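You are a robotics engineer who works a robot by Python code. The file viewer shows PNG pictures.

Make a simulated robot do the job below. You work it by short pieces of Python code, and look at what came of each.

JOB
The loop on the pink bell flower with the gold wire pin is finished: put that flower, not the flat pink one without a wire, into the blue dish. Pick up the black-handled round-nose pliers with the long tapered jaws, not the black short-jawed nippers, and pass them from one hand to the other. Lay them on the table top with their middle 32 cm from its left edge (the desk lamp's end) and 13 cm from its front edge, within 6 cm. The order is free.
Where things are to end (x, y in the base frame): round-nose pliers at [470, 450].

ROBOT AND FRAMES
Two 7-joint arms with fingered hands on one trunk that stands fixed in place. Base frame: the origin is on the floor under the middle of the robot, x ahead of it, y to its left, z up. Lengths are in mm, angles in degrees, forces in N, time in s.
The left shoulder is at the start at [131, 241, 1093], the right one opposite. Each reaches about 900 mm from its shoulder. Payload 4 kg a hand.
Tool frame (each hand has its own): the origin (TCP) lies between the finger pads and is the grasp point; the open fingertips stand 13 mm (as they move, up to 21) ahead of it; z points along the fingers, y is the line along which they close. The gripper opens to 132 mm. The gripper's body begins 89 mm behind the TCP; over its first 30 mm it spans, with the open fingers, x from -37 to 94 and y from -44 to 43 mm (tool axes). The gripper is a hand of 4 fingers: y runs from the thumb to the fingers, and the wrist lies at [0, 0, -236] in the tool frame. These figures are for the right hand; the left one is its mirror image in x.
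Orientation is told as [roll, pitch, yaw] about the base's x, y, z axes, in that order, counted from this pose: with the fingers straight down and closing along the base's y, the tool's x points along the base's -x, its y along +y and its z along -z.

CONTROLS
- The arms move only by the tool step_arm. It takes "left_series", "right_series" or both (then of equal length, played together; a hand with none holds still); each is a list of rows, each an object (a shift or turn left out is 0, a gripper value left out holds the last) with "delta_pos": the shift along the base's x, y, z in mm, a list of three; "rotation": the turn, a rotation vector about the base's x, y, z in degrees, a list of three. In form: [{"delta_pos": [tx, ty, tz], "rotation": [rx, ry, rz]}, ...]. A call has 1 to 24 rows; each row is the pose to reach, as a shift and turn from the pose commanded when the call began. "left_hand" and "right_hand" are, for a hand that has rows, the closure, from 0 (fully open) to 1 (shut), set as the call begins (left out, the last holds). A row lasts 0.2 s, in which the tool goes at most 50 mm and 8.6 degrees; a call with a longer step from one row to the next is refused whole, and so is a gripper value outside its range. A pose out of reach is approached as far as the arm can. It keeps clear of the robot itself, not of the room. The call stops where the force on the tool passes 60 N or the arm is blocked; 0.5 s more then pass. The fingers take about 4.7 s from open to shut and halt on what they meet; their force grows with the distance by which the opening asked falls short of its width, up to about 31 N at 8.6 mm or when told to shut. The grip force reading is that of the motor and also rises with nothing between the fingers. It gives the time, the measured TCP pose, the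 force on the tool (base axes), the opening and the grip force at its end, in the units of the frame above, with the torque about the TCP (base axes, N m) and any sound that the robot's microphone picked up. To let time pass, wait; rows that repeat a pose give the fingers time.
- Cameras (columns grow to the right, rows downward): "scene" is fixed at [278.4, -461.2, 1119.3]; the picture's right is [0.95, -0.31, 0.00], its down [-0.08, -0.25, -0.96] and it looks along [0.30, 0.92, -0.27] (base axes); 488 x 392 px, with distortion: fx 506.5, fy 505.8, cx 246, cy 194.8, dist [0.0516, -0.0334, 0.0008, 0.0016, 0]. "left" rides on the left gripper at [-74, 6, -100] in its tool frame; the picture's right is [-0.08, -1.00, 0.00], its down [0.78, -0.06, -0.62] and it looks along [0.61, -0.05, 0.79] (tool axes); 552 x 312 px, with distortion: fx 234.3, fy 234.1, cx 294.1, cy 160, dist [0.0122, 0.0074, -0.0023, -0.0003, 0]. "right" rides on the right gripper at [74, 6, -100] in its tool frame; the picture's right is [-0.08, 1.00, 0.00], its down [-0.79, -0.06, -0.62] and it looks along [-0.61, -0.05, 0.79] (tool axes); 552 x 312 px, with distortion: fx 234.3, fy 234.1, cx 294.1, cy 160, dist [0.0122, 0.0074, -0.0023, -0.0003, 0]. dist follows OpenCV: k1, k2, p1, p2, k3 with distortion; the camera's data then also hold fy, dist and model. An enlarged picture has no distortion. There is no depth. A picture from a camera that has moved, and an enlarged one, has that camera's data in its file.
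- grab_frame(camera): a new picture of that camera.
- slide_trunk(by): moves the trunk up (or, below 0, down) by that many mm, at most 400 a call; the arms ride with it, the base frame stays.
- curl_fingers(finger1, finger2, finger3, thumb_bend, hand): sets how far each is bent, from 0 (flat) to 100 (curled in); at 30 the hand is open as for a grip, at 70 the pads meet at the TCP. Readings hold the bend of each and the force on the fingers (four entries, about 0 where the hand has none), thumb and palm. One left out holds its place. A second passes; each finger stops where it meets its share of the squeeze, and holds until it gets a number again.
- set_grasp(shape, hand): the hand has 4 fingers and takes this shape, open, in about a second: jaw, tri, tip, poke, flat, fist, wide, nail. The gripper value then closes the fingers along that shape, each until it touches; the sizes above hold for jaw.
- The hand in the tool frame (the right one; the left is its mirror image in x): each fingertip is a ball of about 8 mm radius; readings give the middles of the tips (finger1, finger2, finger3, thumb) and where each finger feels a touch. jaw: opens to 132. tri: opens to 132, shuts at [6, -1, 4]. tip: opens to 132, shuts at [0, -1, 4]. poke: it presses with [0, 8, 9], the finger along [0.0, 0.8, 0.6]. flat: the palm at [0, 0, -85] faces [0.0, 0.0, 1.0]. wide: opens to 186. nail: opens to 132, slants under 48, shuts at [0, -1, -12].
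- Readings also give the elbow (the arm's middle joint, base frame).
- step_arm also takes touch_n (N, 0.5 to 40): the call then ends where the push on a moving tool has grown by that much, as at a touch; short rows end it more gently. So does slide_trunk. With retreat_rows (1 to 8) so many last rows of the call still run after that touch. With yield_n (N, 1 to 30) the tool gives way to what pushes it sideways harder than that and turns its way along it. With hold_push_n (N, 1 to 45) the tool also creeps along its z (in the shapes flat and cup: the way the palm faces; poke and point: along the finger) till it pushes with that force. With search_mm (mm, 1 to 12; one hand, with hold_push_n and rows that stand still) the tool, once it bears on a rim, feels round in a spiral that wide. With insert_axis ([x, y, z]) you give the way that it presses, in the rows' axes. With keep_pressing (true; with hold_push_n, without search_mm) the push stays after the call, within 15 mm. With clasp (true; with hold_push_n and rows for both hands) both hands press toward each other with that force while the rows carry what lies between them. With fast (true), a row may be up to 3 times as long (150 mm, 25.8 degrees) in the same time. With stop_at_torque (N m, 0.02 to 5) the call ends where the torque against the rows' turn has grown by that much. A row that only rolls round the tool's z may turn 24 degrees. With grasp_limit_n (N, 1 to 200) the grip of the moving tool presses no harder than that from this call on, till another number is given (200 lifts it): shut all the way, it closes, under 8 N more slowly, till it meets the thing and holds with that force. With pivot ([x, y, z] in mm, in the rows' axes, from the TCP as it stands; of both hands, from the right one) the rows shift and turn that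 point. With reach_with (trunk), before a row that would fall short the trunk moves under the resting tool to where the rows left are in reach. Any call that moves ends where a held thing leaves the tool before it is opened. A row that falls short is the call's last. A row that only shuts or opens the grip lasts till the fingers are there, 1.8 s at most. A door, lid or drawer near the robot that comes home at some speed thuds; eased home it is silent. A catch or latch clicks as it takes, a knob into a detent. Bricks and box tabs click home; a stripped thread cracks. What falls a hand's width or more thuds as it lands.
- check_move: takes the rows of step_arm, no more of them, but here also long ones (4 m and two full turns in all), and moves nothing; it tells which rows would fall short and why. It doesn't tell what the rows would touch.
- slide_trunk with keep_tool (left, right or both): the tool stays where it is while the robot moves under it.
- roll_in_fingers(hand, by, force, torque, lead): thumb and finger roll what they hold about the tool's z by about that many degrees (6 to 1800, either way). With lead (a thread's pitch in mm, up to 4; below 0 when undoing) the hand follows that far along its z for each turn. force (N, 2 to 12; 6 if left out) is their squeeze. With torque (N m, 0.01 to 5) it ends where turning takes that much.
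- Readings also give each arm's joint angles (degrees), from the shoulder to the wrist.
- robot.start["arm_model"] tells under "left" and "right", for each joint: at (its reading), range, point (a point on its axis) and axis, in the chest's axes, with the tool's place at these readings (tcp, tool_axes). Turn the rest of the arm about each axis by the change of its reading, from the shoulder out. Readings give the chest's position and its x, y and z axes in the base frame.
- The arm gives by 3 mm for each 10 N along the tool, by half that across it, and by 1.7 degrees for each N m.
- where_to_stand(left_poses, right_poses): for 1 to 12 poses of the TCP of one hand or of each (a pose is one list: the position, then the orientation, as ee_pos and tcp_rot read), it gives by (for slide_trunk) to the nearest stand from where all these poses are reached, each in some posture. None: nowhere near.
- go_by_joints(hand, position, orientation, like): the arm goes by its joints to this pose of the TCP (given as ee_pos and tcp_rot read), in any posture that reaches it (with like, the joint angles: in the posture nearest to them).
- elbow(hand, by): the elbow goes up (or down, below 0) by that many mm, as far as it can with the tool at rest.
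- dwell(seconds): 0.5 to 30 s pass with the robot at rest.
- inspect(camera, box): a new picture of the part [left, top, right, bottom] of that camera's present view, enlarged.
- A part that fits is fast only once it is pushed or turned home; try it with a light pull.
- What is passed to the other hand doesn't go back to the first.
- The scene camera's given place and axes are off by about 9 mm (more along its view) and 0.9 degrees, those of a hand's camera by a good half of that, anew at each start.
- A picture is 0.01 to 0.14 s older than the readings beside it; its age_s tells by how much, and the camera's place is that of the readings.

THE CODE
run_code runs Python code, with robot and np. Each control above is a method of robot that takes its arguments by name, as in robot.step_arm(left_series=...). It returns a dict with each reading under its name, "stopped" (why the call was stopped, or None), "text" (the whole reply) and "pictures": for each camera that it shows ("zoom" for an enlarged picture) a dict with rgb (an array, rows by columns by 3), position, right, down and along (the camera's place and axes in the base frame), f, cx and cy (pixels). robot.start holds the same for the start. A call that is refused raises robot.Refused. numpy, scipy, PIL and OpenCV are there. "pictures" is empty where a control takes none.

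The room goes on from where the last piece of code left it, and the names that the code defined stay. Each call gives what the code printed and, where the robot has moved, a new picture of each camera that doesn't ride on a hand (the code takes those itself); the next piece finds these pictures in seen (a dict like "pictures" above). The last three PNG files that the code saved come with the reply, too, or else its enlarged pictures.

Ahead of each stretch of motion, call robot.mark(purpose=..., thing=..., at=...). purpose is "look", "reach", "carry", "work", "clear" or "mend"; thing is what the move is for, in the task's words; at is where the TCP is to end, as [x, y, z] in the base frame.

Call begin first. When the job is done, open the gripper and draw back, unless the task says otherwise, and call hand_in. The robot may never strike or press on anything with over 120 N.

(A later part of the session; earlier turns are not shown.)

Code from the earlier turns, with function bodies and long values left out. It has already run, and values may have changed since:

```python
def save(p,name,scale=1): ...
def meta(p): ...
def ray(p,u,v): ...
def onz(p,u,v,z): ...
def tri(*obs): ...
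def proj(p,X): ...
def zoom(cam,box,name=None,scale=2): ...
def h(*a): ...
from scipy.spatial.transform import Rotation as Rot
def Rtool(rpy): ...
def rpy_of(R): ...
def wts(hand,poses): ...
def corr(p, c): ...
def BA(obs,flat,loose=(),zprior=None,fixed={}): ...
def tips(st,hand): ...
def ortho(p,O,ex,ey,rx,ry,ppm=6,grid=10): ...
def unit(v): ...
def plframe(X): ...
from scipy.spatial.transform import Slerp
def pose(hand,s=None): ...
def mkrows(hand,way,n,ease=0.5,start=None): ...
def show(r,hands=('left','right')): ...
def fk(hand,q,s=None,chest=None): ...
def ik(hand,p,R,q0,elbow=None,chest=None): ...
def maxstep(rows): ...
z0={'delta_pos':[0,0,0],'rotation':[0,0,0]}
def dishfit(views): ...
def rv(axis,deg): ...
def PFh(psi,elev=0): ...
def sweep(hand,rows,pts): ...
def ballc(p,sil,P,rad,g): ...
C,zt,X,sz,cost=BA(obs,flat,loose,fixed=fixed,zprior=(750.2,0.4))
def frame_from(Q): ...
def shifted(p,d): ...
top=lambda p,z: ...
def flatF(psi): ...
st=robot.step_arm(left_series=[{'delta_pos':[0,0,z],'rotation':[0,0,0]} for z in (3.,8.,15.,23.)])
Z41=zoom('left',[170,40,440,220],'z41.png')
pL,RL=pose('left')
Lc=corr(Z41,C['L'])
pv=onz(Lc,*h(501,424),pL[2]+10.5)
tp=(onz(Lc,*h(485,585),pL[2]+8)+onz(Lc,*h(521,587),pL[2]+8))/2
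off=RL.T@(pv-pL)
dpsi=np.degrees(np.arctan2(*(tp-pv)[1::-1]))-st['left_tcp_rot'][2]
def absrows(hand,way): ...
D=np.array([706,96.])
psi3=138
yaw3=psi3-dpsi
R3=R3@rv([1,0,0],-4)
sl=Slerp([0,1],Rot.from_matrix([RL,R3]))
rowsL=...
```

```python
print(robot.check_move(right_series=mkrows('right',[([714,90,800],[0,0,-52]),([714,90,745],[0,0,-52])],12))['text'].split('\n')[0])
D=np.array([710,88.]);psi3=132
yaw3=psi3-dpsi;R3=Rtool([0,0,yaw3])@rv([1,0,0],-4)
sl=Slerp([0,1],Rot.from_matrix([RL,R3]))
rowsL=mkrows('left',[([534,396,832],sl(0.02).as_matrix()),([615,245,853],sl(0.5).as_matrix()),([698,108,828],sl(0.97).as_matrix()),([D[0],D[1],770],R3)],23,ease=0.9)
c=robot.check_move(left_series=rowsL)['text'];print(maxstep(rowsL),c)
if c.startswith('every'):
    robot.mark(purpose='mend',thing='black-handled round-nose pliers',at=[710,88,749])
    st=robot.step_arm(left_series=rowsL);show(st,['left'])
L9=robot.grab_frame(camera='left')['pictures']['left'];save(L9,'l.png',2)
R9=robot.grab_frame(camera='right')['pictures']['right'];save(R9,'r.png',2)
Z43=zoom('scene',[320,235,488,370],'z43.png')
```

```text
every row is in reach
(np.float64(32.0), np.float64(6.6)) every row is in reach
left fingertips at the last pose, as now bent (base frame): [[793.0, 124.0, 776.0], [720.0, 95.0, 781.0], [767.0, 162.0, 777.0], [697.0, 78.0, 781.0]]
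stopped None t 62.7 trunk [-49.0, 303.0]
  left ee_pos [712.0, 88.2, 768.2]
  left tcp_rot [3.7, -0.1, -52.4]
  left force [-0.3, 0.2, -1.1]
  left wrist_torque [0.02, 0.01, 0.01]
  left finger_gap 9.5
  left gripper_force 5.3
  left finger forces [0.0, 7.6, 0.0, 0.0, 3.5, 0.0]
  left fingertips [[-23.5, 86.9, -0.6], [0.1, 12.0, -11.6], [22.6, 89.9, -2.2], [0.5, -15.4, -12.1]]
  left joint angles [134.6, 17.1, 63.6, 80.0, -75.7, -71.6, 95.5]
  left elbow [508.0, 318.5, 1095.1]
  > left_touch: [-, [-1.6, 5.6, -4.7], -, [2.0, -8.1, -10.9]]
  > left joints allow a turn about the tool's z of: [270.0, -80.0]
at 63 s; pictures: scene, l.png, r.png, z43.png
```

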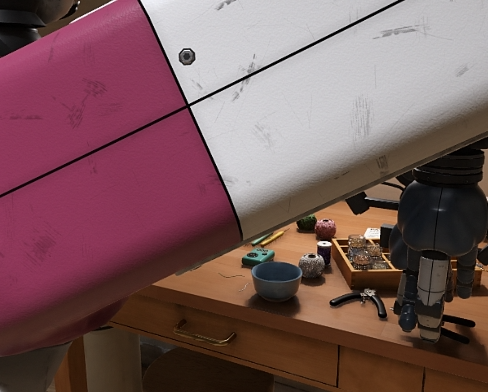

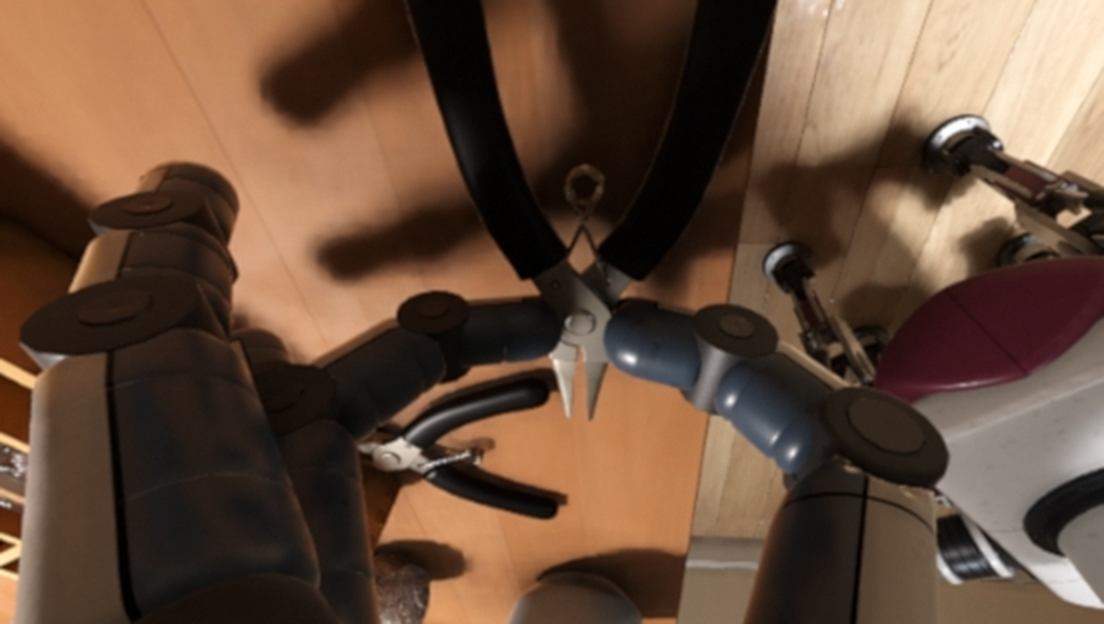

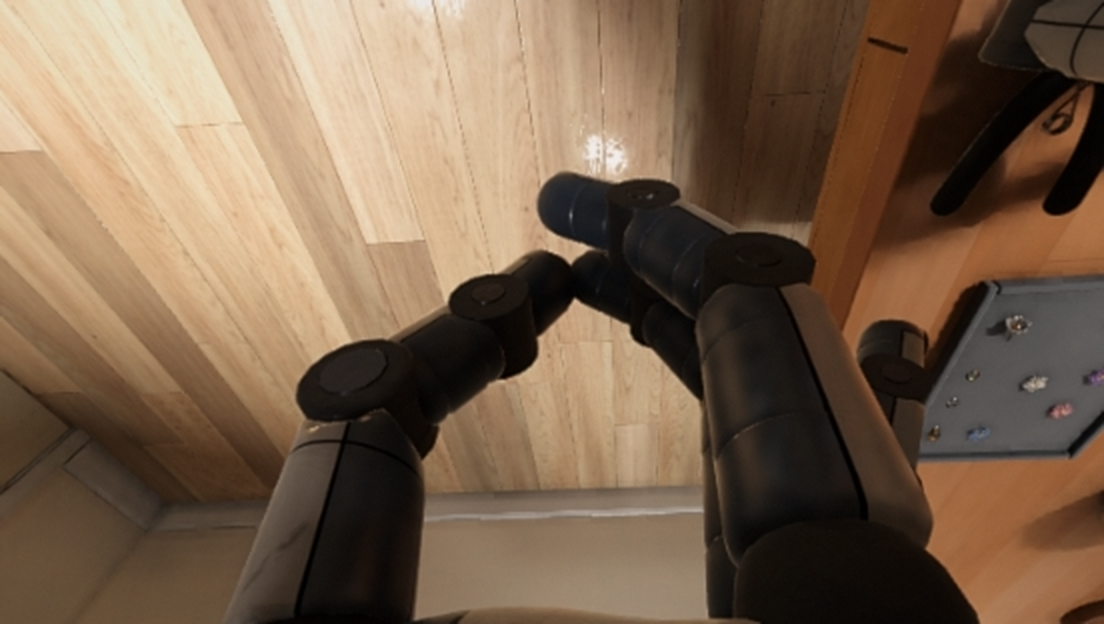

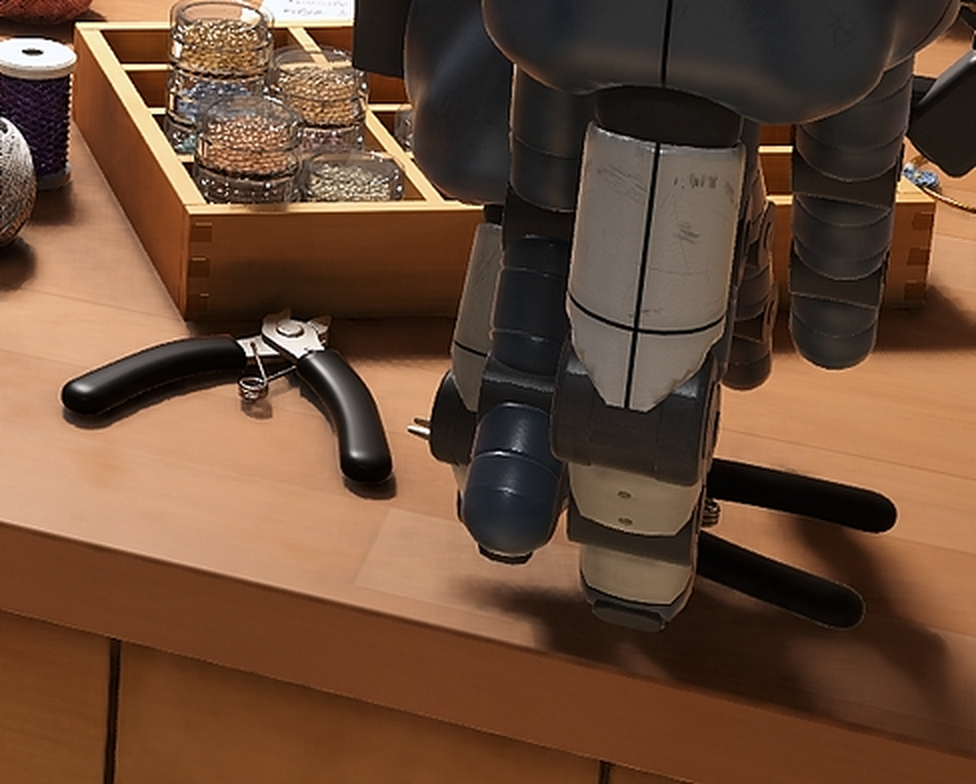

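```python
pL,RL=pose('left')
st=robot.step_arm(left_series=mkrows('left',[([712,89,748.5],RL)],4,ease=0.3),touch_n=2.5);show(st,['left'])
if st['left_ee_pos'][2]<752:
    robot.mark(purpose='clear',thing='black-handled round-nose pliers',at=[712,89,749])
    st=robot.step_arm(left_series=[z0]*4,left_hand=0.79);show(st,['left'])
Z44=zoom('left',[150,0,450,230],'z44.png')
```

```text
stopped None t 63.9 trunk [-49.0, 303.0]
  left ee_pos [709.1, 89.4, 749.3]
  left tcp_rot [3.8, -0.1, -52.0]
  left force [0.6, -0.1, 0.7]
  left wrist_torque [0.07, -0.11, -0.04]
  left finger_gap 9.5
  left gripper_force 4.7
  left finger forces [1.4, 6.0, 0.1, 0.0, 3.5, 0.0]
  left fingertips [[-22.8, 87.8, -0.5], [0.1, 12.0, -11.6], [22.6, 89.9, -2.2], [0.5, -15.4, -12.1]]
  left joint angles [132.7, 17.2, 63.4, 80.0, -77.5, -70.5, 96.5]
  left elbow [508.1, 317.5, 1085.9]
  > left_touch: [[-22.6, 87.1, 6.1], [-2.7, 6.3, -5.2], -, [1.3, -7.7, -10.1]]
  > left joints allow a turn about the tool's z of: [270.0, -80.0]
stopped None t 66.0 trunk [-49.0, 303.0]
  left ee_pos [709.6, 88.7, 749.5]
  left tcp_rot [3.6, -0.1, -51.9]
  left force [-0.8, 0.0, -0.3]
  left wrist_torque [0.04, 0.01, 0.0]
  left finger_gap 26.9
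  left gripper_force 0.0
  left finger forces [0.1, 0.0, 0.1, 0.0, 0.0, 0.0]
  left fingertips [[-22.7, 100.7, -10.7], [-0.8, 21.8, -11.3], [23.4, 98.1, -8.1], [0.2, -24.4, -12.1]]
  left joint angles [132.7, 17.2, 63.4, 80.0, -77.4, -70.5, 96.5]
  left elbow [510.1, 318.6, 1083.8]
  > left_mean force: [-0.06, -0.02, 0.43]
  > right_mean force: [-0.17, -0.01, 0.06]
  > left joints allow a turn about the tool's z of: [270.0, -80.0]
at 66 s; pictures: scene, z44.png
```

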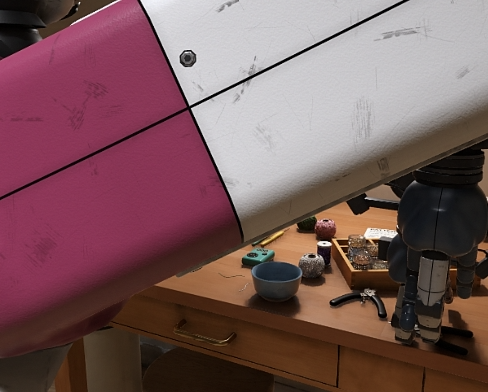

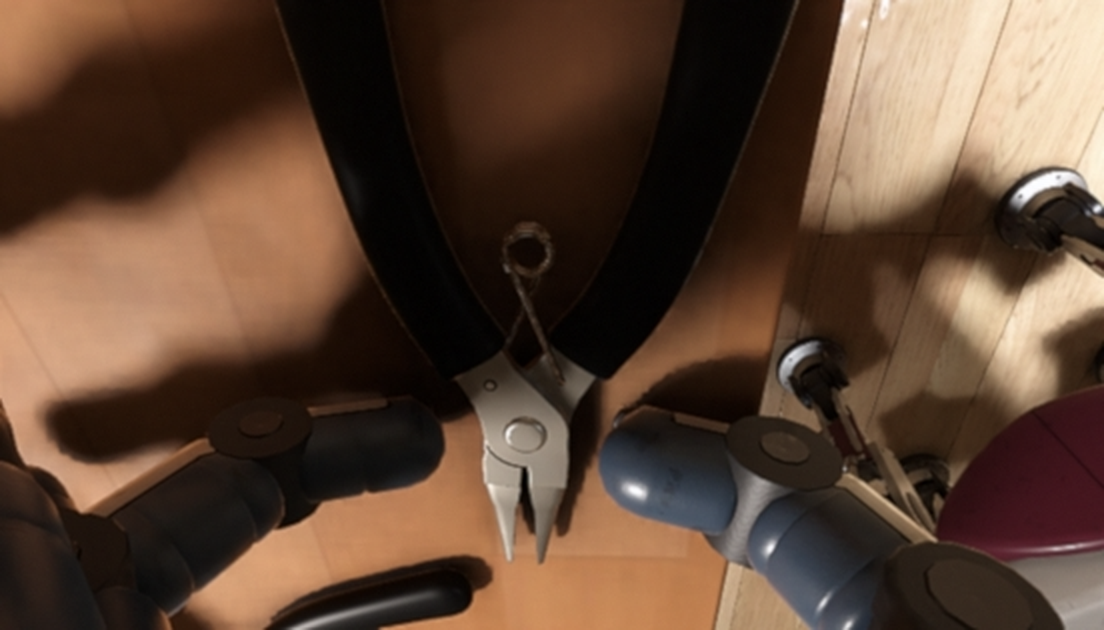

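```python
pL,RL=pose('left');pR,RR=pose('right');Lc=corr(Z44,C['L'])
pv=onz(Lc,*h(525,434),757.8);tp=(onz(Lc,*h(509,558),754.3)+onz(Lc,*h(542,560),754.3))/2
psi3=np.degrees(np.arctan2(*(tp-pv)[1::-1]));print(pv,psi3)
O3=np.array([pv[0],pv[1],754.3]);F3=flatF(psi3)
RRg=Rtool([0,0,psi3-180-3]);g=O3+2.2*F3[:,0]
# handover frame
nn=-np.array([np.sin(np.radians(-5)),np.cos(np.radians(-5)),0]);aa=rv(nn,-125)@[0,0,-1.];PH=np.stack([aa,np.cross(nn,aa),nn],1);H=np.array([470,372,872.])
RRp=F3.T@RRg;pRp=np.array([2.2,0,-7.]);RLp=rv([0,0,1],-8);pLp=np.array([-40.4,-0.85,-4.6])
pr,Rr=H+PH@pRp,PH@RRp;pl,Rl=H+PH@pLp,PH@RLp;print(aa,pr,pl)
wait=pl-85*Rl[:,2]+[0,0,10]
slL=Slerp([0,1],Rot.from_matrix([RL,Rl]));slR=Slerp([0,1],Rot.from_matrix([RRg,Rr]))
wayL=[(pL+[-6,8,70],slL(0.02).as_matrix()),([590,290,875],slL(0.45).as_matrix()),(wait,Rl)]
wayR=[([g[0],g[1],800],RRg),([g[0],g[1],747],RRg),([g[0]-5,g[1]+5,820],RRg),([590,230,885],slR(0.5).as_matrix()),(pr,Rr),(pr,Rr),(pr,Rr),(pr-80*Rr[:,2],Rr),(pr-160*Rr[:,2],Rr),(pr-160*Rr[:,2],Rr)]
c=robot.check_move(left_series=absrows('left',wayL+[(wait,Rl)]*4+[(pl-30*Rl[:,2],Rl),(pl,Rl),(pl,Rl),([488,448,810],[0,0,0]),([488,448,763],[0,0,0])]),right_series=absrows('right',[(pR,RR)]*2+wayR));print(c['text'])
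print(ik('left',pl,Rl,np.array([151,97,49,97,-4,-84,115.]),np.array([200,585,1000])))
rowsL=mkrows('left',wayL,22,ease=0.6)
rowsR=[z0]*4+mkrows('right',[([690,55,840],RRg),([g[0],g[1],790],RRg)],18,ease=1.0)
print(maxstep(rowsL),maxstep(rowsR),robot.check_move(left_series=rowsL,right_series=rowsR)['text'])
for x,y in list(zip(sweep('left',rowsL,[[-23,100,0],[23,100,0],[-97,6,-100],[0,0,0]]),sweep('right',rowsR,[[0,0,0],[97,6,-100]])))[1::2]: print(x.round(0).astype(int).tolist(),y.round(0).astype(int).tolist())
```

```text
[711.97646497  85.73101349 757.8       ] 131.5849694437301
[-0.81603492 -0.0713938   0.57357644] [467.59463297 378.81629652 873.26186816] [503.05257922 379.50929724 849.52379121]
every row is in reach
left fingertips at the last pose, as now bent (base frame): [[512.0, 549.0, 773.0], [489.0, 470.0, 774.0], [466.0, 546.0, 771.0], [489.0, 424.0, 775.0]]
right fingertips at the last pose, as now bent (base frame): [[465.0, 221.0, 888.0], [486.0, 224.0, 878.0], [556.0, 222.0, 930.0], [478.0, 221.0, 867.0]]
(array([103.5,  89.4,  76.5,  89.3,   2.7, -85.8, 102.5]), 0.0, array([ 209.,  584., 1010.]))
(np.float64(39.6), np.float64(8.2)) (np.float64(18.2), np.float64(0.7)) every row is in reach
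left fingertips at the last pose, as now bent (base frame): [[444.0, 470.0, 769.0], [481.0, 474.0, 843.0], [413.0, 465.0, 803.0], [512.0, 478.0, 877.0]]
right fingertips at the last pose, as now bent (base frame): [[698.0, 106.0, 785.0], [717.0, 91.0, 784.0], [797.0, 126.0, 792.0], [706.0, 82.0, 786.0]]
[[799, 137, 801], [770, 173, 801], [769, 18, 898], [707, 92, 797]] [[599, -79, 866], [535, -6, 967]]
[[788, 155, 825], [756, 189, 825], [771, 41, 930], [699, 104, 829]] [[599, -79, 866], [535, -6, 967]]
[[756, 202, 828], [720, 231, 827], [768, 102, 947], [676, 141, 850]] [[605, -71, 866], [541, 2, 967]]
[[705, 270, 824], [666, 293, 825], [749, 193, 952], [640, 203, 866]] [[619, -51, 866], [556, 24, 966]]
[[648, 336, 812], [606, 353, 817], [722, 290, 942], [602, 269, 874]] [[638, -23, 863], [577, 52, 963]]
[[598, 380, 797], [554, 391, 805], [697, 370, 917], [574, 318, 875]] [[658, 7, 857], [599, 84, 957]]
[[551, 412, 785], [508, 417, 799], [666, 438, 887], [550, 361, 874]] [[677, 34, 849], [619, 113, 949]]
[[511, 434, 778], [470, 435, 797], [632, 492, 857], [530, 399, 872]] [[692, 57, 839], [636, 137, 939]]
[[479, 448, 774], [441, 447, 798], [600, 531, 828], [514, 429, 868]] [[702, 74, 818], [646, 154, 918]]
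[[457, 456, 772], [422, 453, 800], [572, 556, 805], [502, 451, 864]] [[708, 84, 798], [653, 164, 898]]
[[444, 460, 771], [411, 457, 802], [554, 570, 789], [496, 464, 860]] [[711, 87, 790], [655, 167, 890]]
at 66 s; pictures: scene
```

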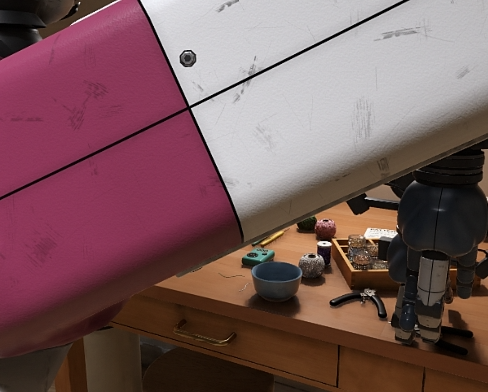

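```python
H=np.array([470,372,890.]);pr,Rr=H+PH@pRp,PH@RRp;pl,Rl=H+PH@pLp,PH@RLp
wait=pl-85*Rl[:,2]+[0,0,8]
wayL=[(pL+[-8,10,95],slL(0.03).as_matrix()),([590,280,915],slL(0.45).as_matrix()),(wait,Rl)]
rowsL=mkrows('left',wayL,24,ease=0.6)
rowsR=[z0]*5+mkrows('right',[([690,55,840],RRg),([g[0],g[1],785],RRg)],19,ease=1.0)
c=robot.check_move(left_series=rowsL,right_series=rowsR)['text'];print(maxstep(rowsL),maxstep(rowsR),c)
sw=sweep('left',rowsL,[[-23,100,0],[23,100,0]])
m=min(p[2] for x in sw for p in x if p[0]>660 and p[1]>215);print('lowest over jars',m)
if c.startswith('every') and m>845 and maxstep(rowsL)[1]<8.6:
    robot.mark(purpose='reach',thing='black-handled round-nose pliers',at=[float(round(g[0])),float(round(g[1])),748])
    r=robot.set_grasp(shape='nail',hand='right');print(r['stopped'])
    st=robot.step_arm(left_series=rowsL,right_series=rowsR,right_hand=0.79);show(st)
    R10=robot.grab_frame(camera='right')['pictures']['right'];save(R10,'r.png',2)
    Z45=zoom('right',[170,50,420,210],'z45.png');Z46=zoom('scene',[350,255,488,365],'z46.png')
```

```text
(np.float64(36.8), np.float64(7.6)) (np.float64(17.6), np.float64(0.7)) every row is in reach
left fingertips at the last pose, as now bent (base frame): [[444.0, 470.0, 785.0], [481.0, 474.0, 859.0], [413.0, 465.0, 819.0], [512.0, 478.0, 893.0]]
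right fingertips at the last pose, as now bent (base frame): [[698.0, 106.0, 780.0], [717.0, 91.0, 779.0], [797.0, 126.0, 787.0], [706.0, 82.0, 781.0]]
lowest over jars 857.2495733744288
None
stopped None t 72.2 trunk [-49.0, 303.0]
  left ee_pos [497.0, 465.3, 876.6]
  left tcp_rot [-89.9, 42.6, 5.3]
  left force [-0.1, 1.0, -0.2]
  left wrist_torque [-0.02, -0.01, -0.03]
  left finger_gap 26.9
  left gripper_force 0.1
  left finger forces [0.0, 0.0, 0.1, 0.0, 0.0, 0.1]
  left fingertips [[-22.7, 100.7, -10.7], [-0.8, 21.8, -11.3], [23.4, 98.1, -8.1], [0.1, -22.7, -11.8]]
  left joint angles [122.6, 88.6, 59.5, 72.9, 3.1, -101.3, 105.4]
  left elbow [213.8, 583.1, 1011.4]
  right ee_pos [711.7, 88.2, 783.3]
  right tcp_rot [-0.1, -0.2, -51.4]
  right force [-0.3, -0.4, -0.4]
  right wrist_torque [0.01, 0.0, 0.02]
  right finger_gap 28.0
  right gripper_force 0.1
  right finger forces [0.1, 0.1, 0.0, 0.0, 0.1, 0.0]
  right fingertips [[23.1, 101.3, -11.0], [-0.2, 21.8, -10.2], [-24.0, 101.1, -11.3], [0.0, -22.4, -13.3]]
  right joint angles [130.4, -10.9, 65.5, 48.3, 115.4, 77.9, -164.3]
  right elbow [504.3, -148.8, 1075.0]
  > left joints allow a turn about the tool's z of: [270.0, -60.0]
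  > right joints allow a turn about the tool's z of: [140.0, -10.0]
at 72 s; pictures: scene, r.png, z45.png, z46.png
```

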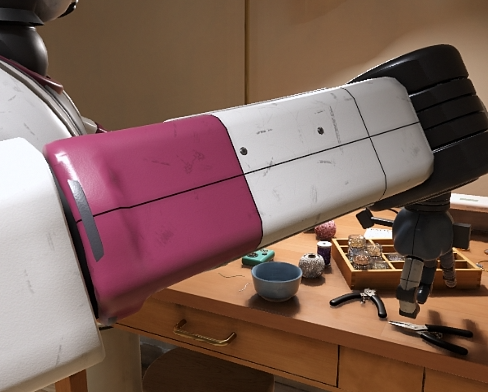

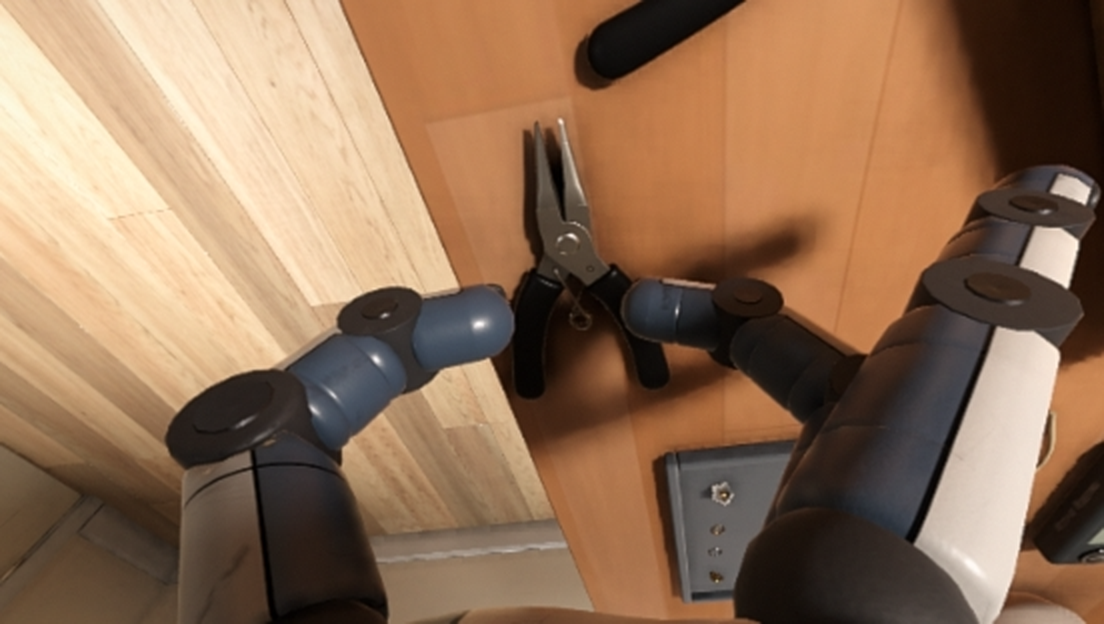

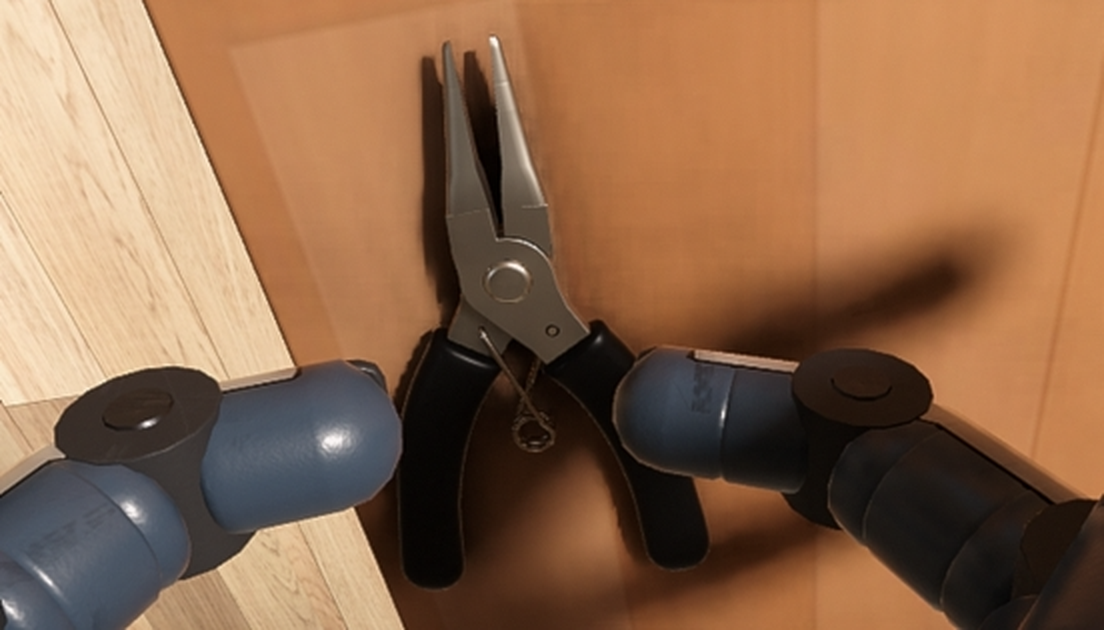

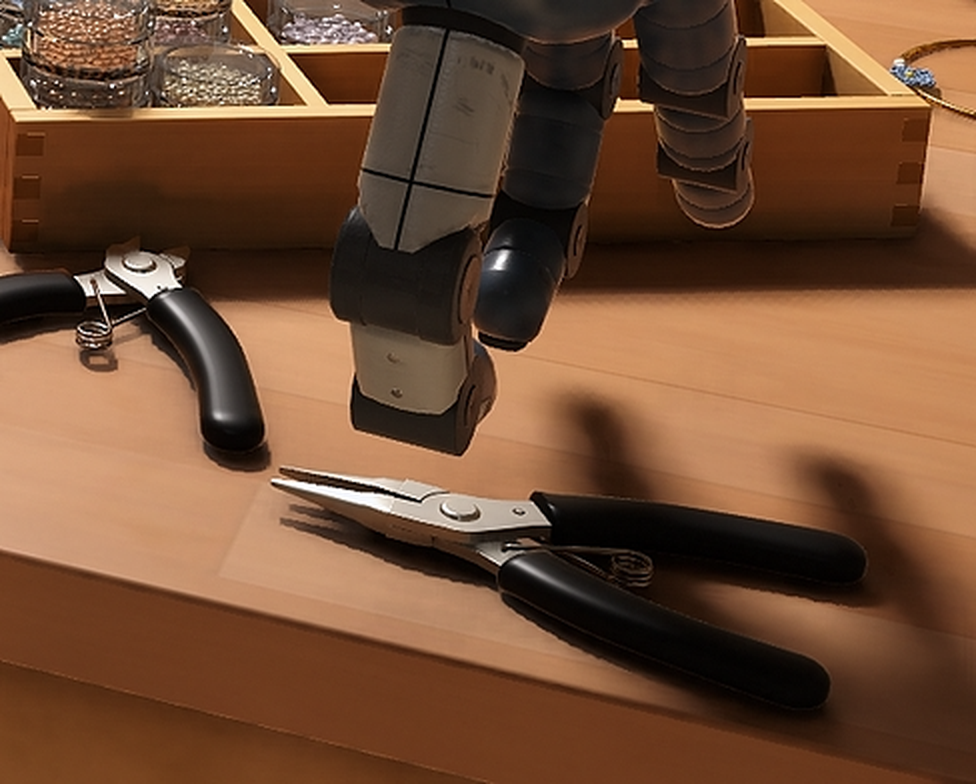

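```python
pR,RR=pose('right');Rc=corr(Z45,C['R']);Sc=corr(Z46,C['S'])
M={}
for k,u,v in (('pivot',(508,282),(460,508)),('rivet',(553,330),(518,510)),('tipL',(447,44),(274,483)),('tipR',(493,38),(282,470)),('hL',(433,563),(803,685)),('hR',(677,547),(843,558)),('spring',(533,430),(631,570))):
    M[k],e=tri((Rc,*h(*u)),(Sc,*h(*v)));print(k,M[k],e,(RR.T@(M[k]-pR)).round(1))
pv=onz(Rc,*h(508,282),758.7);print(pv)
g=pv+2.2*F3[:,0];RRg2=RR@rv([1,0,0],-1.5)
rows=mkrows('right',[([g[0],g[1],770],RRg2),([g[0],g[1],749.5],RRg2)],5,ease=0.4)
c=robot.check_move(right_series=rows)['text'];print(c)
if c.startswith('every') and np.linalg.norm(pv[:2]-O3[:2])<4:
    st=robot.step_arm(right_series=rows,touch_n=3);show(st,['right'])
    if st['stopped'] is None:
        e=g[:2]-np.array(st['right_ee_pos'][:2])
        st=robot.step_arm(right_series=[{'delta_pos':[float(e[0]*.5),float(e[1]*.5),-0.5]}]*4,hold_push_n=3);show(st,['right'])
Z47=zoom('right',[150,60,420,220],'z47.png')
Z48=zoom('scene',[370,275,488,365],'z48.png')
```

```text
pivot [711.3  87.2 757.9] [0.7, 0.7] [-0.4 -0.9 25.4]
rivet [722.6  83.6 757.3] [0.6, 0.6] [-10.3   5.7  26. ]
tipL [684.4 112.5 754.9] [1.0, 1.0] [36.1 -6.1 28.3]
tipR [689.3 116.9 754.7] [0.9, 0.9] [36.5  0.4 28.5]
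hL [736.8  18.2 753.1] [1.0, 1.0] [-70.3 -24.   30.5]
hR [776.2  52.6 753.7] [0.7, 0.7] [-68.   28.2  29.8]
spring [733.2  61.7 754.1] [0.4, 0.4] [-34.    0.3  29.3]
[710.39932111  87.99723253 758.7       ]
every row is in reach
right fingertips at the last pose, as now bent (base frame): [[773.0, 169.0, 764.0], [725.0, 102.0, 761.0], [801.0, 133.0, 764.0], [690.0, 74.0, 763.0]]
stopped None t 73.9 trunk [-49.0, 303.0]
  right ee_pos [708.4, 89.5, 750.1]
  right tcp_rot [1.2, -0.1, -51.4]
  right force [0.0, -0.9, 0.6]
  right wrist_torque [-0.02, -0.03, 0.0]
  right finger_gap 28.0
  right gripper_force 0.0
  right finger forces [0.1, 0.0, 0.0, 0.1, 0.1, 0.0]
  right fingertips [[23.1, 101.3, -11.0], [-0.2, 21.8, -10.2], [-24.0, 101.1, -11.3], [0.0, -22.4, -13.3]]
  right joint angles [128.0, -9.9, 64.3, 51.4, 113.2, 73.5, -162.2]
  right elbow [510.2, -155.2, 1060.4]
  > right joints allow a turn about the tool's z of: [160.0, -10.0]
stopped None t 74.9 trunk [-49.0, 303.0]
  right ee_pos [708.8, 87.5, 747.3]
  right tcp_rot [1.2, -0.1, -51.4]
  right force [0.7, 0.7, 1.0]
  right wrist_torque [0.01, 0.02, 0.01]
  right finger_gap 28.0
  right gripper_force 0.0
  right finger forces [0.0, 0.6, 0.0, 0.0, 0.9, 0.1]
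  right fingertips [[23.1, 101.3, -11.0], [-0.2, 21.8, -10.2], [-24.0, 101.1, -11.3], [0.0, -22.4, -13.3]]
  right joint angles [127.6, -10.0, 64.2, 51.3, 113.0, 73.2, -162.2]
  right elbow [507.5, -156.3, 1062.2]
  > left_mean force: [0.18, 0.15, -0.33]
  > right_mean force: [-0.15, 0.2, 0.11]
  > right_touch: [-, [1.8, 16.7, -1.4], -, [0.0, -23.9, -2.9]]
  > right joints allow a turn about the tool's z of: [180.0, -10.0]
at 75 s; pictures: scene, z47.png, z48.png
```

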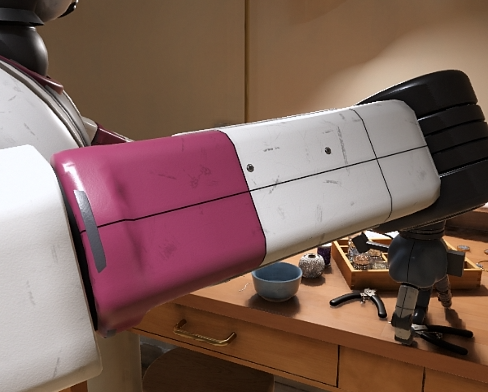

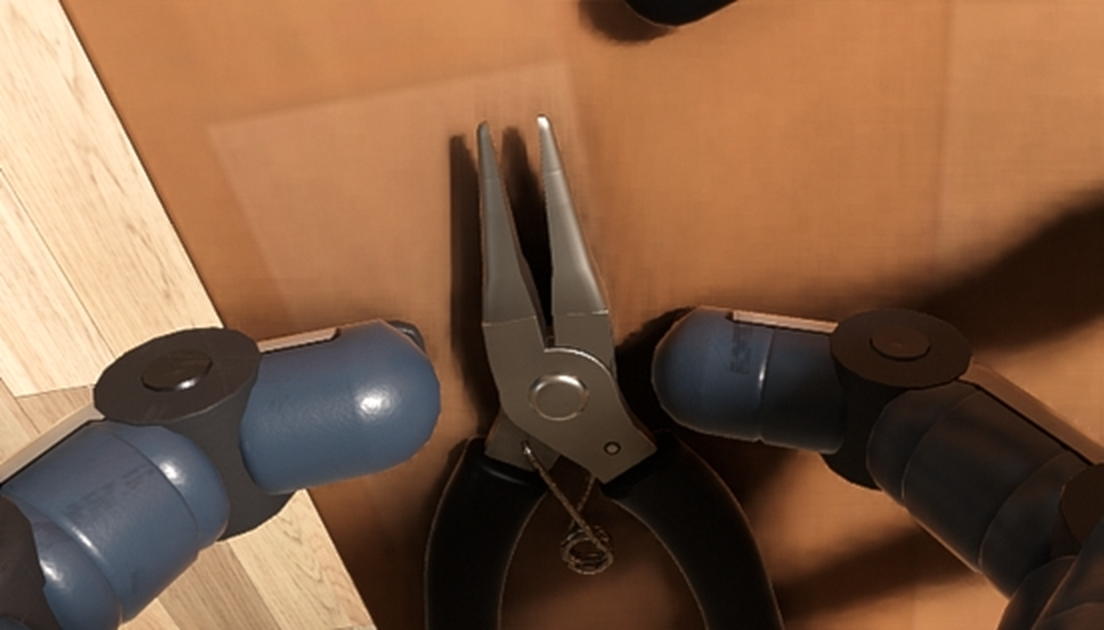

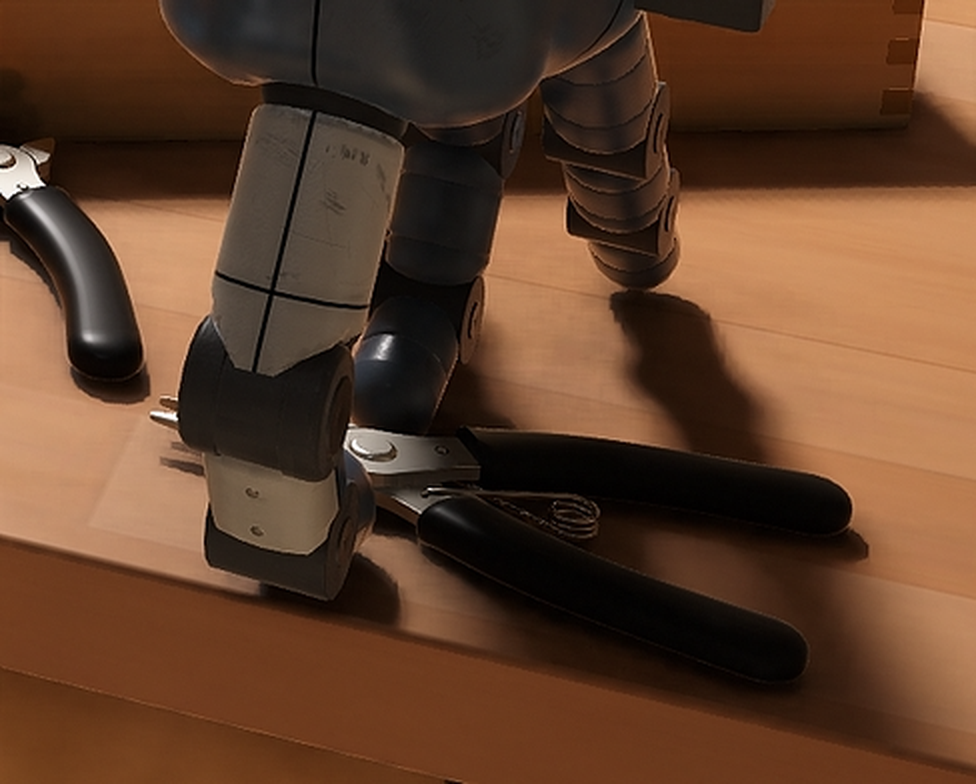

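```python
st=robot.step_arm(right_series=[z0]*6,right_hand=1.0,grasp_limit_n=7,hold_push_n=4);show(st,['right'])
if 7<st['right_finger_gap']<16:
    robot.mark(purpose='carry',thing='black-handled round-nose pliers',at=[float(x) for x in pr.round()])
    st=robot.step_arm(right_series=[{'delta_pos':[0,0,z],'rotation':[0,0,0]} for z in (3.,8.,15.,23.)]);show(st,['right'])
Z47=zoom('right',[150,70,450,290],'z47.png')
Z48=zoom('scene',[370,270,488,360],'z48.png');stF=st
```

```text
stopped None t 77.3 trunk [-49.0, 303.0]
  right ee_pos [710.9, 88.2, 747.7]
  right tcp_rot [2.3, -0.2, -51.5]
  right force [0.8, 0.7, 5.7]
  right wrist_torque [0.34, -0.41, 0.01]
  right finger_gap 9.4
  right gripper_force 4.7
  right finger forces [3.2, 5.9, 2.4, 0.1, 3.1, 0.1]
  right fingertips [[22.8, 93.0, -3.7], [0.7, 10.7, -10.6], [-22.6, 93.1, -5.9], [0.3, -17.2, -13.3]]
  right joint angles [128.0, -9.2, 64.2, 52.8, 112.5, 71.7, -161.4]
  right elbow [511.7, -161.5, 1061.9]
  > left_mean force: [-0.08, 0.11, -0.09]
  > right_mean force: [0.9, 0.92, 4.63]
  > right_touch: [[22.8, 92.9, 1.6], [-1.0, 5.3, -6.4], [-23.2, 93.0, 2.3], [0.7, -8.6, -10.3]]
  > right joints allow a turn about the tool's z of: [180.0, -10.0]
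stopped None t 78.5 trunk [-49.0, 303.0]
  right ee_pos [708.8, 88.4, 769.6]
  right tcp_rot [1.4, 0.0, -51.4]
  right force [-0.5, 0.6, -1.1]
  right wrist_torque [0.01, 0.04, 0.01]
  right finger_gap 9.3
  right gripper_force 5.1
  right finger forces [0.1, 7.4, 0.1, 0.0, 3.0, 0.1]
  right fingertips [[23.6, 94.1, -5.1], [0.7, 10.7, -10.6], [-22.5, 87.3, -1.5], [0.3, -17.2, -13.3]]
  right joint angles [129.6, -9.6, 65.5, 51.8, 113.5, 74.8, -162.1]
  right elbow [507.5, -157.8, 1071.3]
  > right_touch: [-, [-1.3, 6.4, -5.1], -, [-0.1, -8.7, -10.1]]
  > right joints allow a turn about the tool's z of: [180.0, -10.0]
at 79 s; pictures: scene, z47.png, z48.png
```

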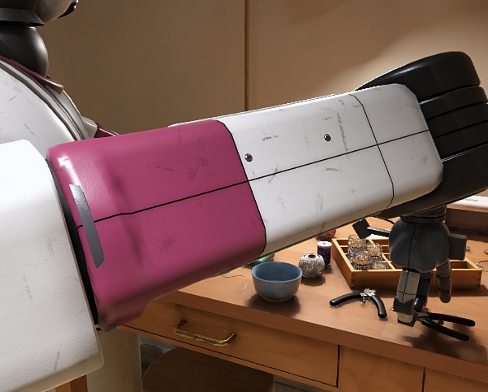

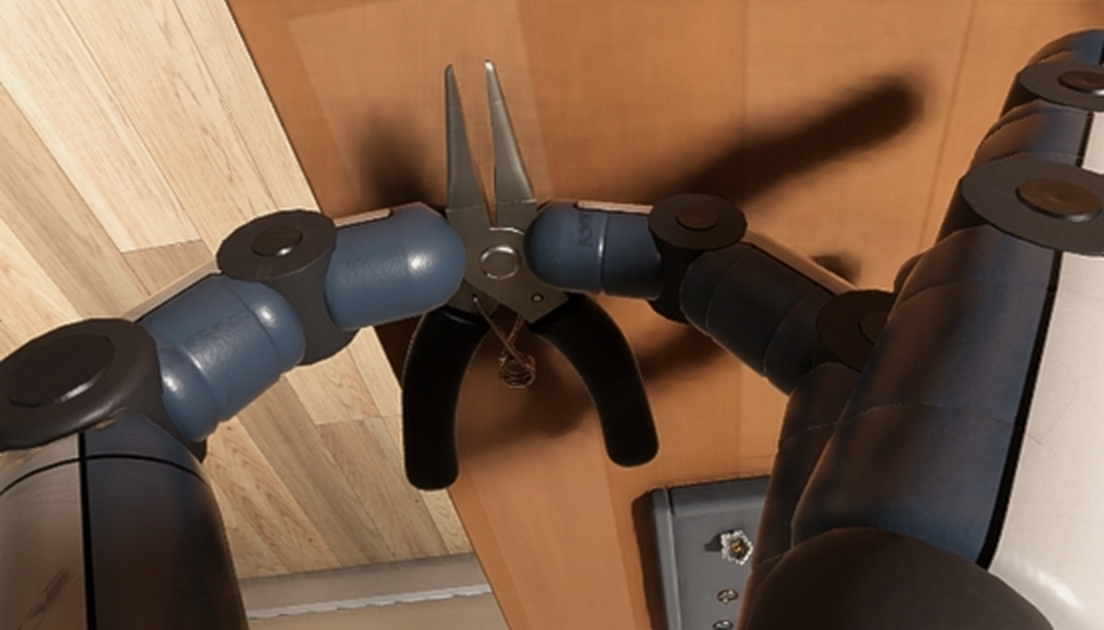

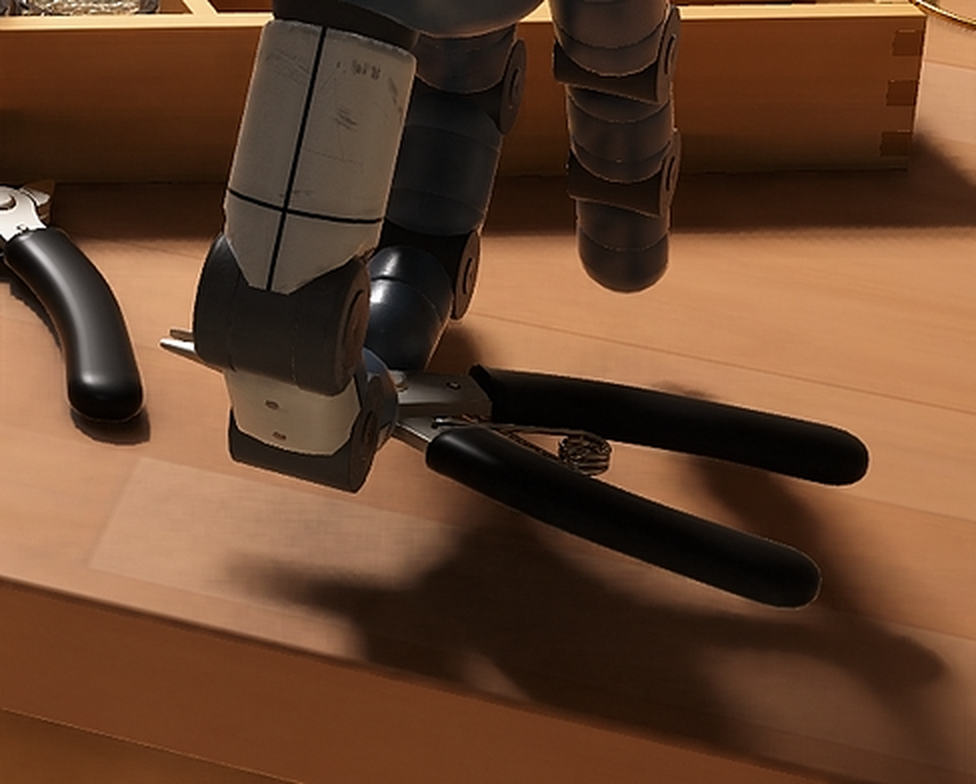

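```python
pR,RR=pose('right');Rc=corr(Z47,C['R']);Sc=corr(Z48,C['S'])
MODEL={'pivot':[0,0,3.7],'rivet':[-10.3,-6.2,3.0],'tipL':[36.5,3.3,0],'tipR':[36.5,-3.3,0],'hL':[-68.5,26.3,0],'hR':[-68.5,-26.3,0],'spring':[-33.4,0,0]}
Q={}
for k,u,v in (('rivet',(537,298),(454,385)),('tipL',(450,67),(162,344)),('tipR',(489,63),(172,333)),('hL',(430,467),(793,581)),('hR',(632,445),(842,459)),('spring',(517,369),(584,454))):
    x,e=tri((Rc,*h(*u)),(Sc,*h(*v)));Q[k]=RR.T@(x-pR);print(k,Q[k].round(1),e)
def kabsch(Q):
    A=np.array([MODEL[k] for k in Q],float);B=np.array([Q[k] for k in Q])
    R_,rs=Rot.align_vectors(B-B.mean(0),A-A.mean(0));R_=R_.as_matrix();return B.mean(0)-R_@A.mean(0),R_,rs
oT,FT,rs=kabsch(Q);print(oT,FT.T.round(3),rs)
Rr=PH@FT.T;pr=H-Rr@oT
sl=Slerp([0,1],Rot.from_matrix([RR,Rr]))
rowsR=mkrows('right',[([702,104,838],sl(0.05).as_matrix()),([600,240,888],sl(0.55).as_matrix()),(pr,Rr)],23,ease=0.9)
print(maxstep(rowsR));print(robot.check_move(right_series=rowsR)['text'])
for x in sweep('right',rowsR,[[23,90,5],[-23,90,5],oT+FT@MODEL['hL'],oT+FT@MODEL['hR'],[0,-68,-45],[0,0,-236]])[1::2]: print(x.round(0).astype(int).tolist())
```

```text
rivet [-14.1   6.1  -9.1] [0.3, 0.3]
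tipL [32.8 -4.1 -7.9] [0.2, 0.2]
tipR [32.9  1.9 -7.3] [0.3, 0.3]
hL [-73.4 -24.6  -6. ] [0.8, 0.8]
hR [-72.1  26.7  -2.2] [0.3, 0.3]
spring [-37.1   0.1  -6. ] [0.4, 0.4]
[-3.88800972 -0.39810939 -6.56112756] [[ 0.999 -0.021 -0.032]
 [-0.023 -0.997 -0.072]
 [-0.03   0.073 -0.997]] 1.414900938755752
(np.float64(27.3), np.float64(6.3))
every row is in reach
right fingertips at the last pose, as now bent (base frame): [[504.0, 370.0, 981.0], [474.0, 367.0, 900.0], [537.0, 376.0, 949.0], [457.0, 366.0, 878.0]]
[[764, 166, 787], [793, 130, 787], [734, 18, 793], [774, 52, 791], [654, 47, 831], [703, 83, 1024]]
[[760, 174, 829], [789, 138, 827], [731, 26, 828], [771, 60, 828], [651, 53, 867], [698, 82, 1062]]
[[750, 190, 861], [780, 155, 855], [723, 43, 842], [763, 77, 847], [642, 64, 883], [687, 70, 1081]]
[[729, 216, 892], [759, 183, 881], [707, 74, 847], [745, 108, 858], [624, 85, 889], [665, 56, 1085]]
[[697, 248, 921], [729, 220, 904], [680, 118, 847], [717, 151, 866], [597, 118, 888], [635, 51, 1075]]
[[659, 281, 943], [693, 258, 922], [649, 170, 843], [684, 198, 870], [565, 159, 880], [601, 53, 1050]]
[[623, 309, 958], [657, 291, 933], [618, 221, 836], [652, 244, 870], [534, 199, 868], [570, 62, 1013]]
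[[585, 333, 969], [621, 322, 942], [586, 270, 832], [618, 287, 870], [501, 241, 857], [539, 79, 973]]
[[551, 353, 975], [587, 348, 947], [555, 315, 830], [587, 326, 871], [471, 280, 848], [511, 101, 935]]
[[523, 369, 978], [559, 368, 950], [530, 350, 829], [561, 356, 872], [446, 311, 841], [488, 124, 905]]
[[505, 379, 979], [542, 380, 952], [514, 371, 829], [544, 374, 872], [431, 331, 837], [474, 139, 887]]
at 79 s; pictures: scene
```

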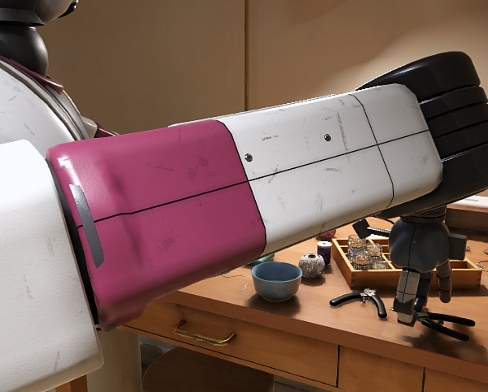

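```python
robot.mark(purpose='carry',thing='black-handled round-nose pliers',at=[float(x) for x in pr.round()])
r=robot.set_grasp(shape='tri',hand='left');print(r['stopped'],r['right_finger_gap'])
if r['stopped'] is None:
    st=robot.step_arm(right_series=rowsR,left_series=[z0]*len(rowsR),left_hand=0.46);show(st)
Z49=zoom('left',[170,0,440,180],'z49.png')
Z50=zoom('right',[150,70,450,290],'z50.png')
Z51=zoom('scene',[160,140,310,260],'z51.png')
```

```text
None 9.3
stopped None t 84.5 trunk [-49.0, 303.0]
  left ee_pos [497.0, 465.0, 876.7]
  left tcp_rot [-89.7, 42.7, 5.2]
  left force [0.4, 0.0, -0.2]
  left wrist_torque [0.0, -0.01, -0.01]
  left finger_gap 71.6
  left gripper_force 0.1
  left finger forces [0.0, 0.0, 0.0, 0.0, 0.0, 0.0]
  left fingertips [[-22.3, 42.4, 5.2], [-0.6, 42.7, 5.2], [22.7, 100.1, -10.0], [-0.5, -46.6, 4.2]]
  left joint angles [122.8, 88.7, 59.6, 73.0, 3.0, -101.3, 105.5]
  left elbow [213.8, 583.1, 1011.4]
  right ee_pos [466.8, 379.6, 894.4]
  right tcp_rot [92.9, 36.2, 2.7]
  right force [0.1, 0.2, -0.8]
  right wrist_torque [0.02, 0.04, 0.02]
  right finger_gap 7.3
  right gripper_force 3.4
  right finger forces [0.0, 3.4, 0.0, 0.0, 4.1, 0.0]
  right fingertips [[22.5, 89.5, -1.3], [-0.1, 9.7, -9.9], [-23.5, 88.1, -1.7], [0.3, -15.4, -13.2]]
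  right joint angles [88.3, -6.2, 95.4, 91.7, 34.0, 7.1, -119.8]
  right elbow [466.6, -174.5, 850.6]
  > right_touch: [-, [-0.6, 4.7, -3.8], -, [-0.9, -8.6, -9.3]]
  > left joints allow a turn about the tool's z of: [270.0, -60.0]
  > right joints allow a turn about the tool's z of: [120.0, -190.0]
at 84 s; pictures: scene, z49.png, z50.png, z51.png
```

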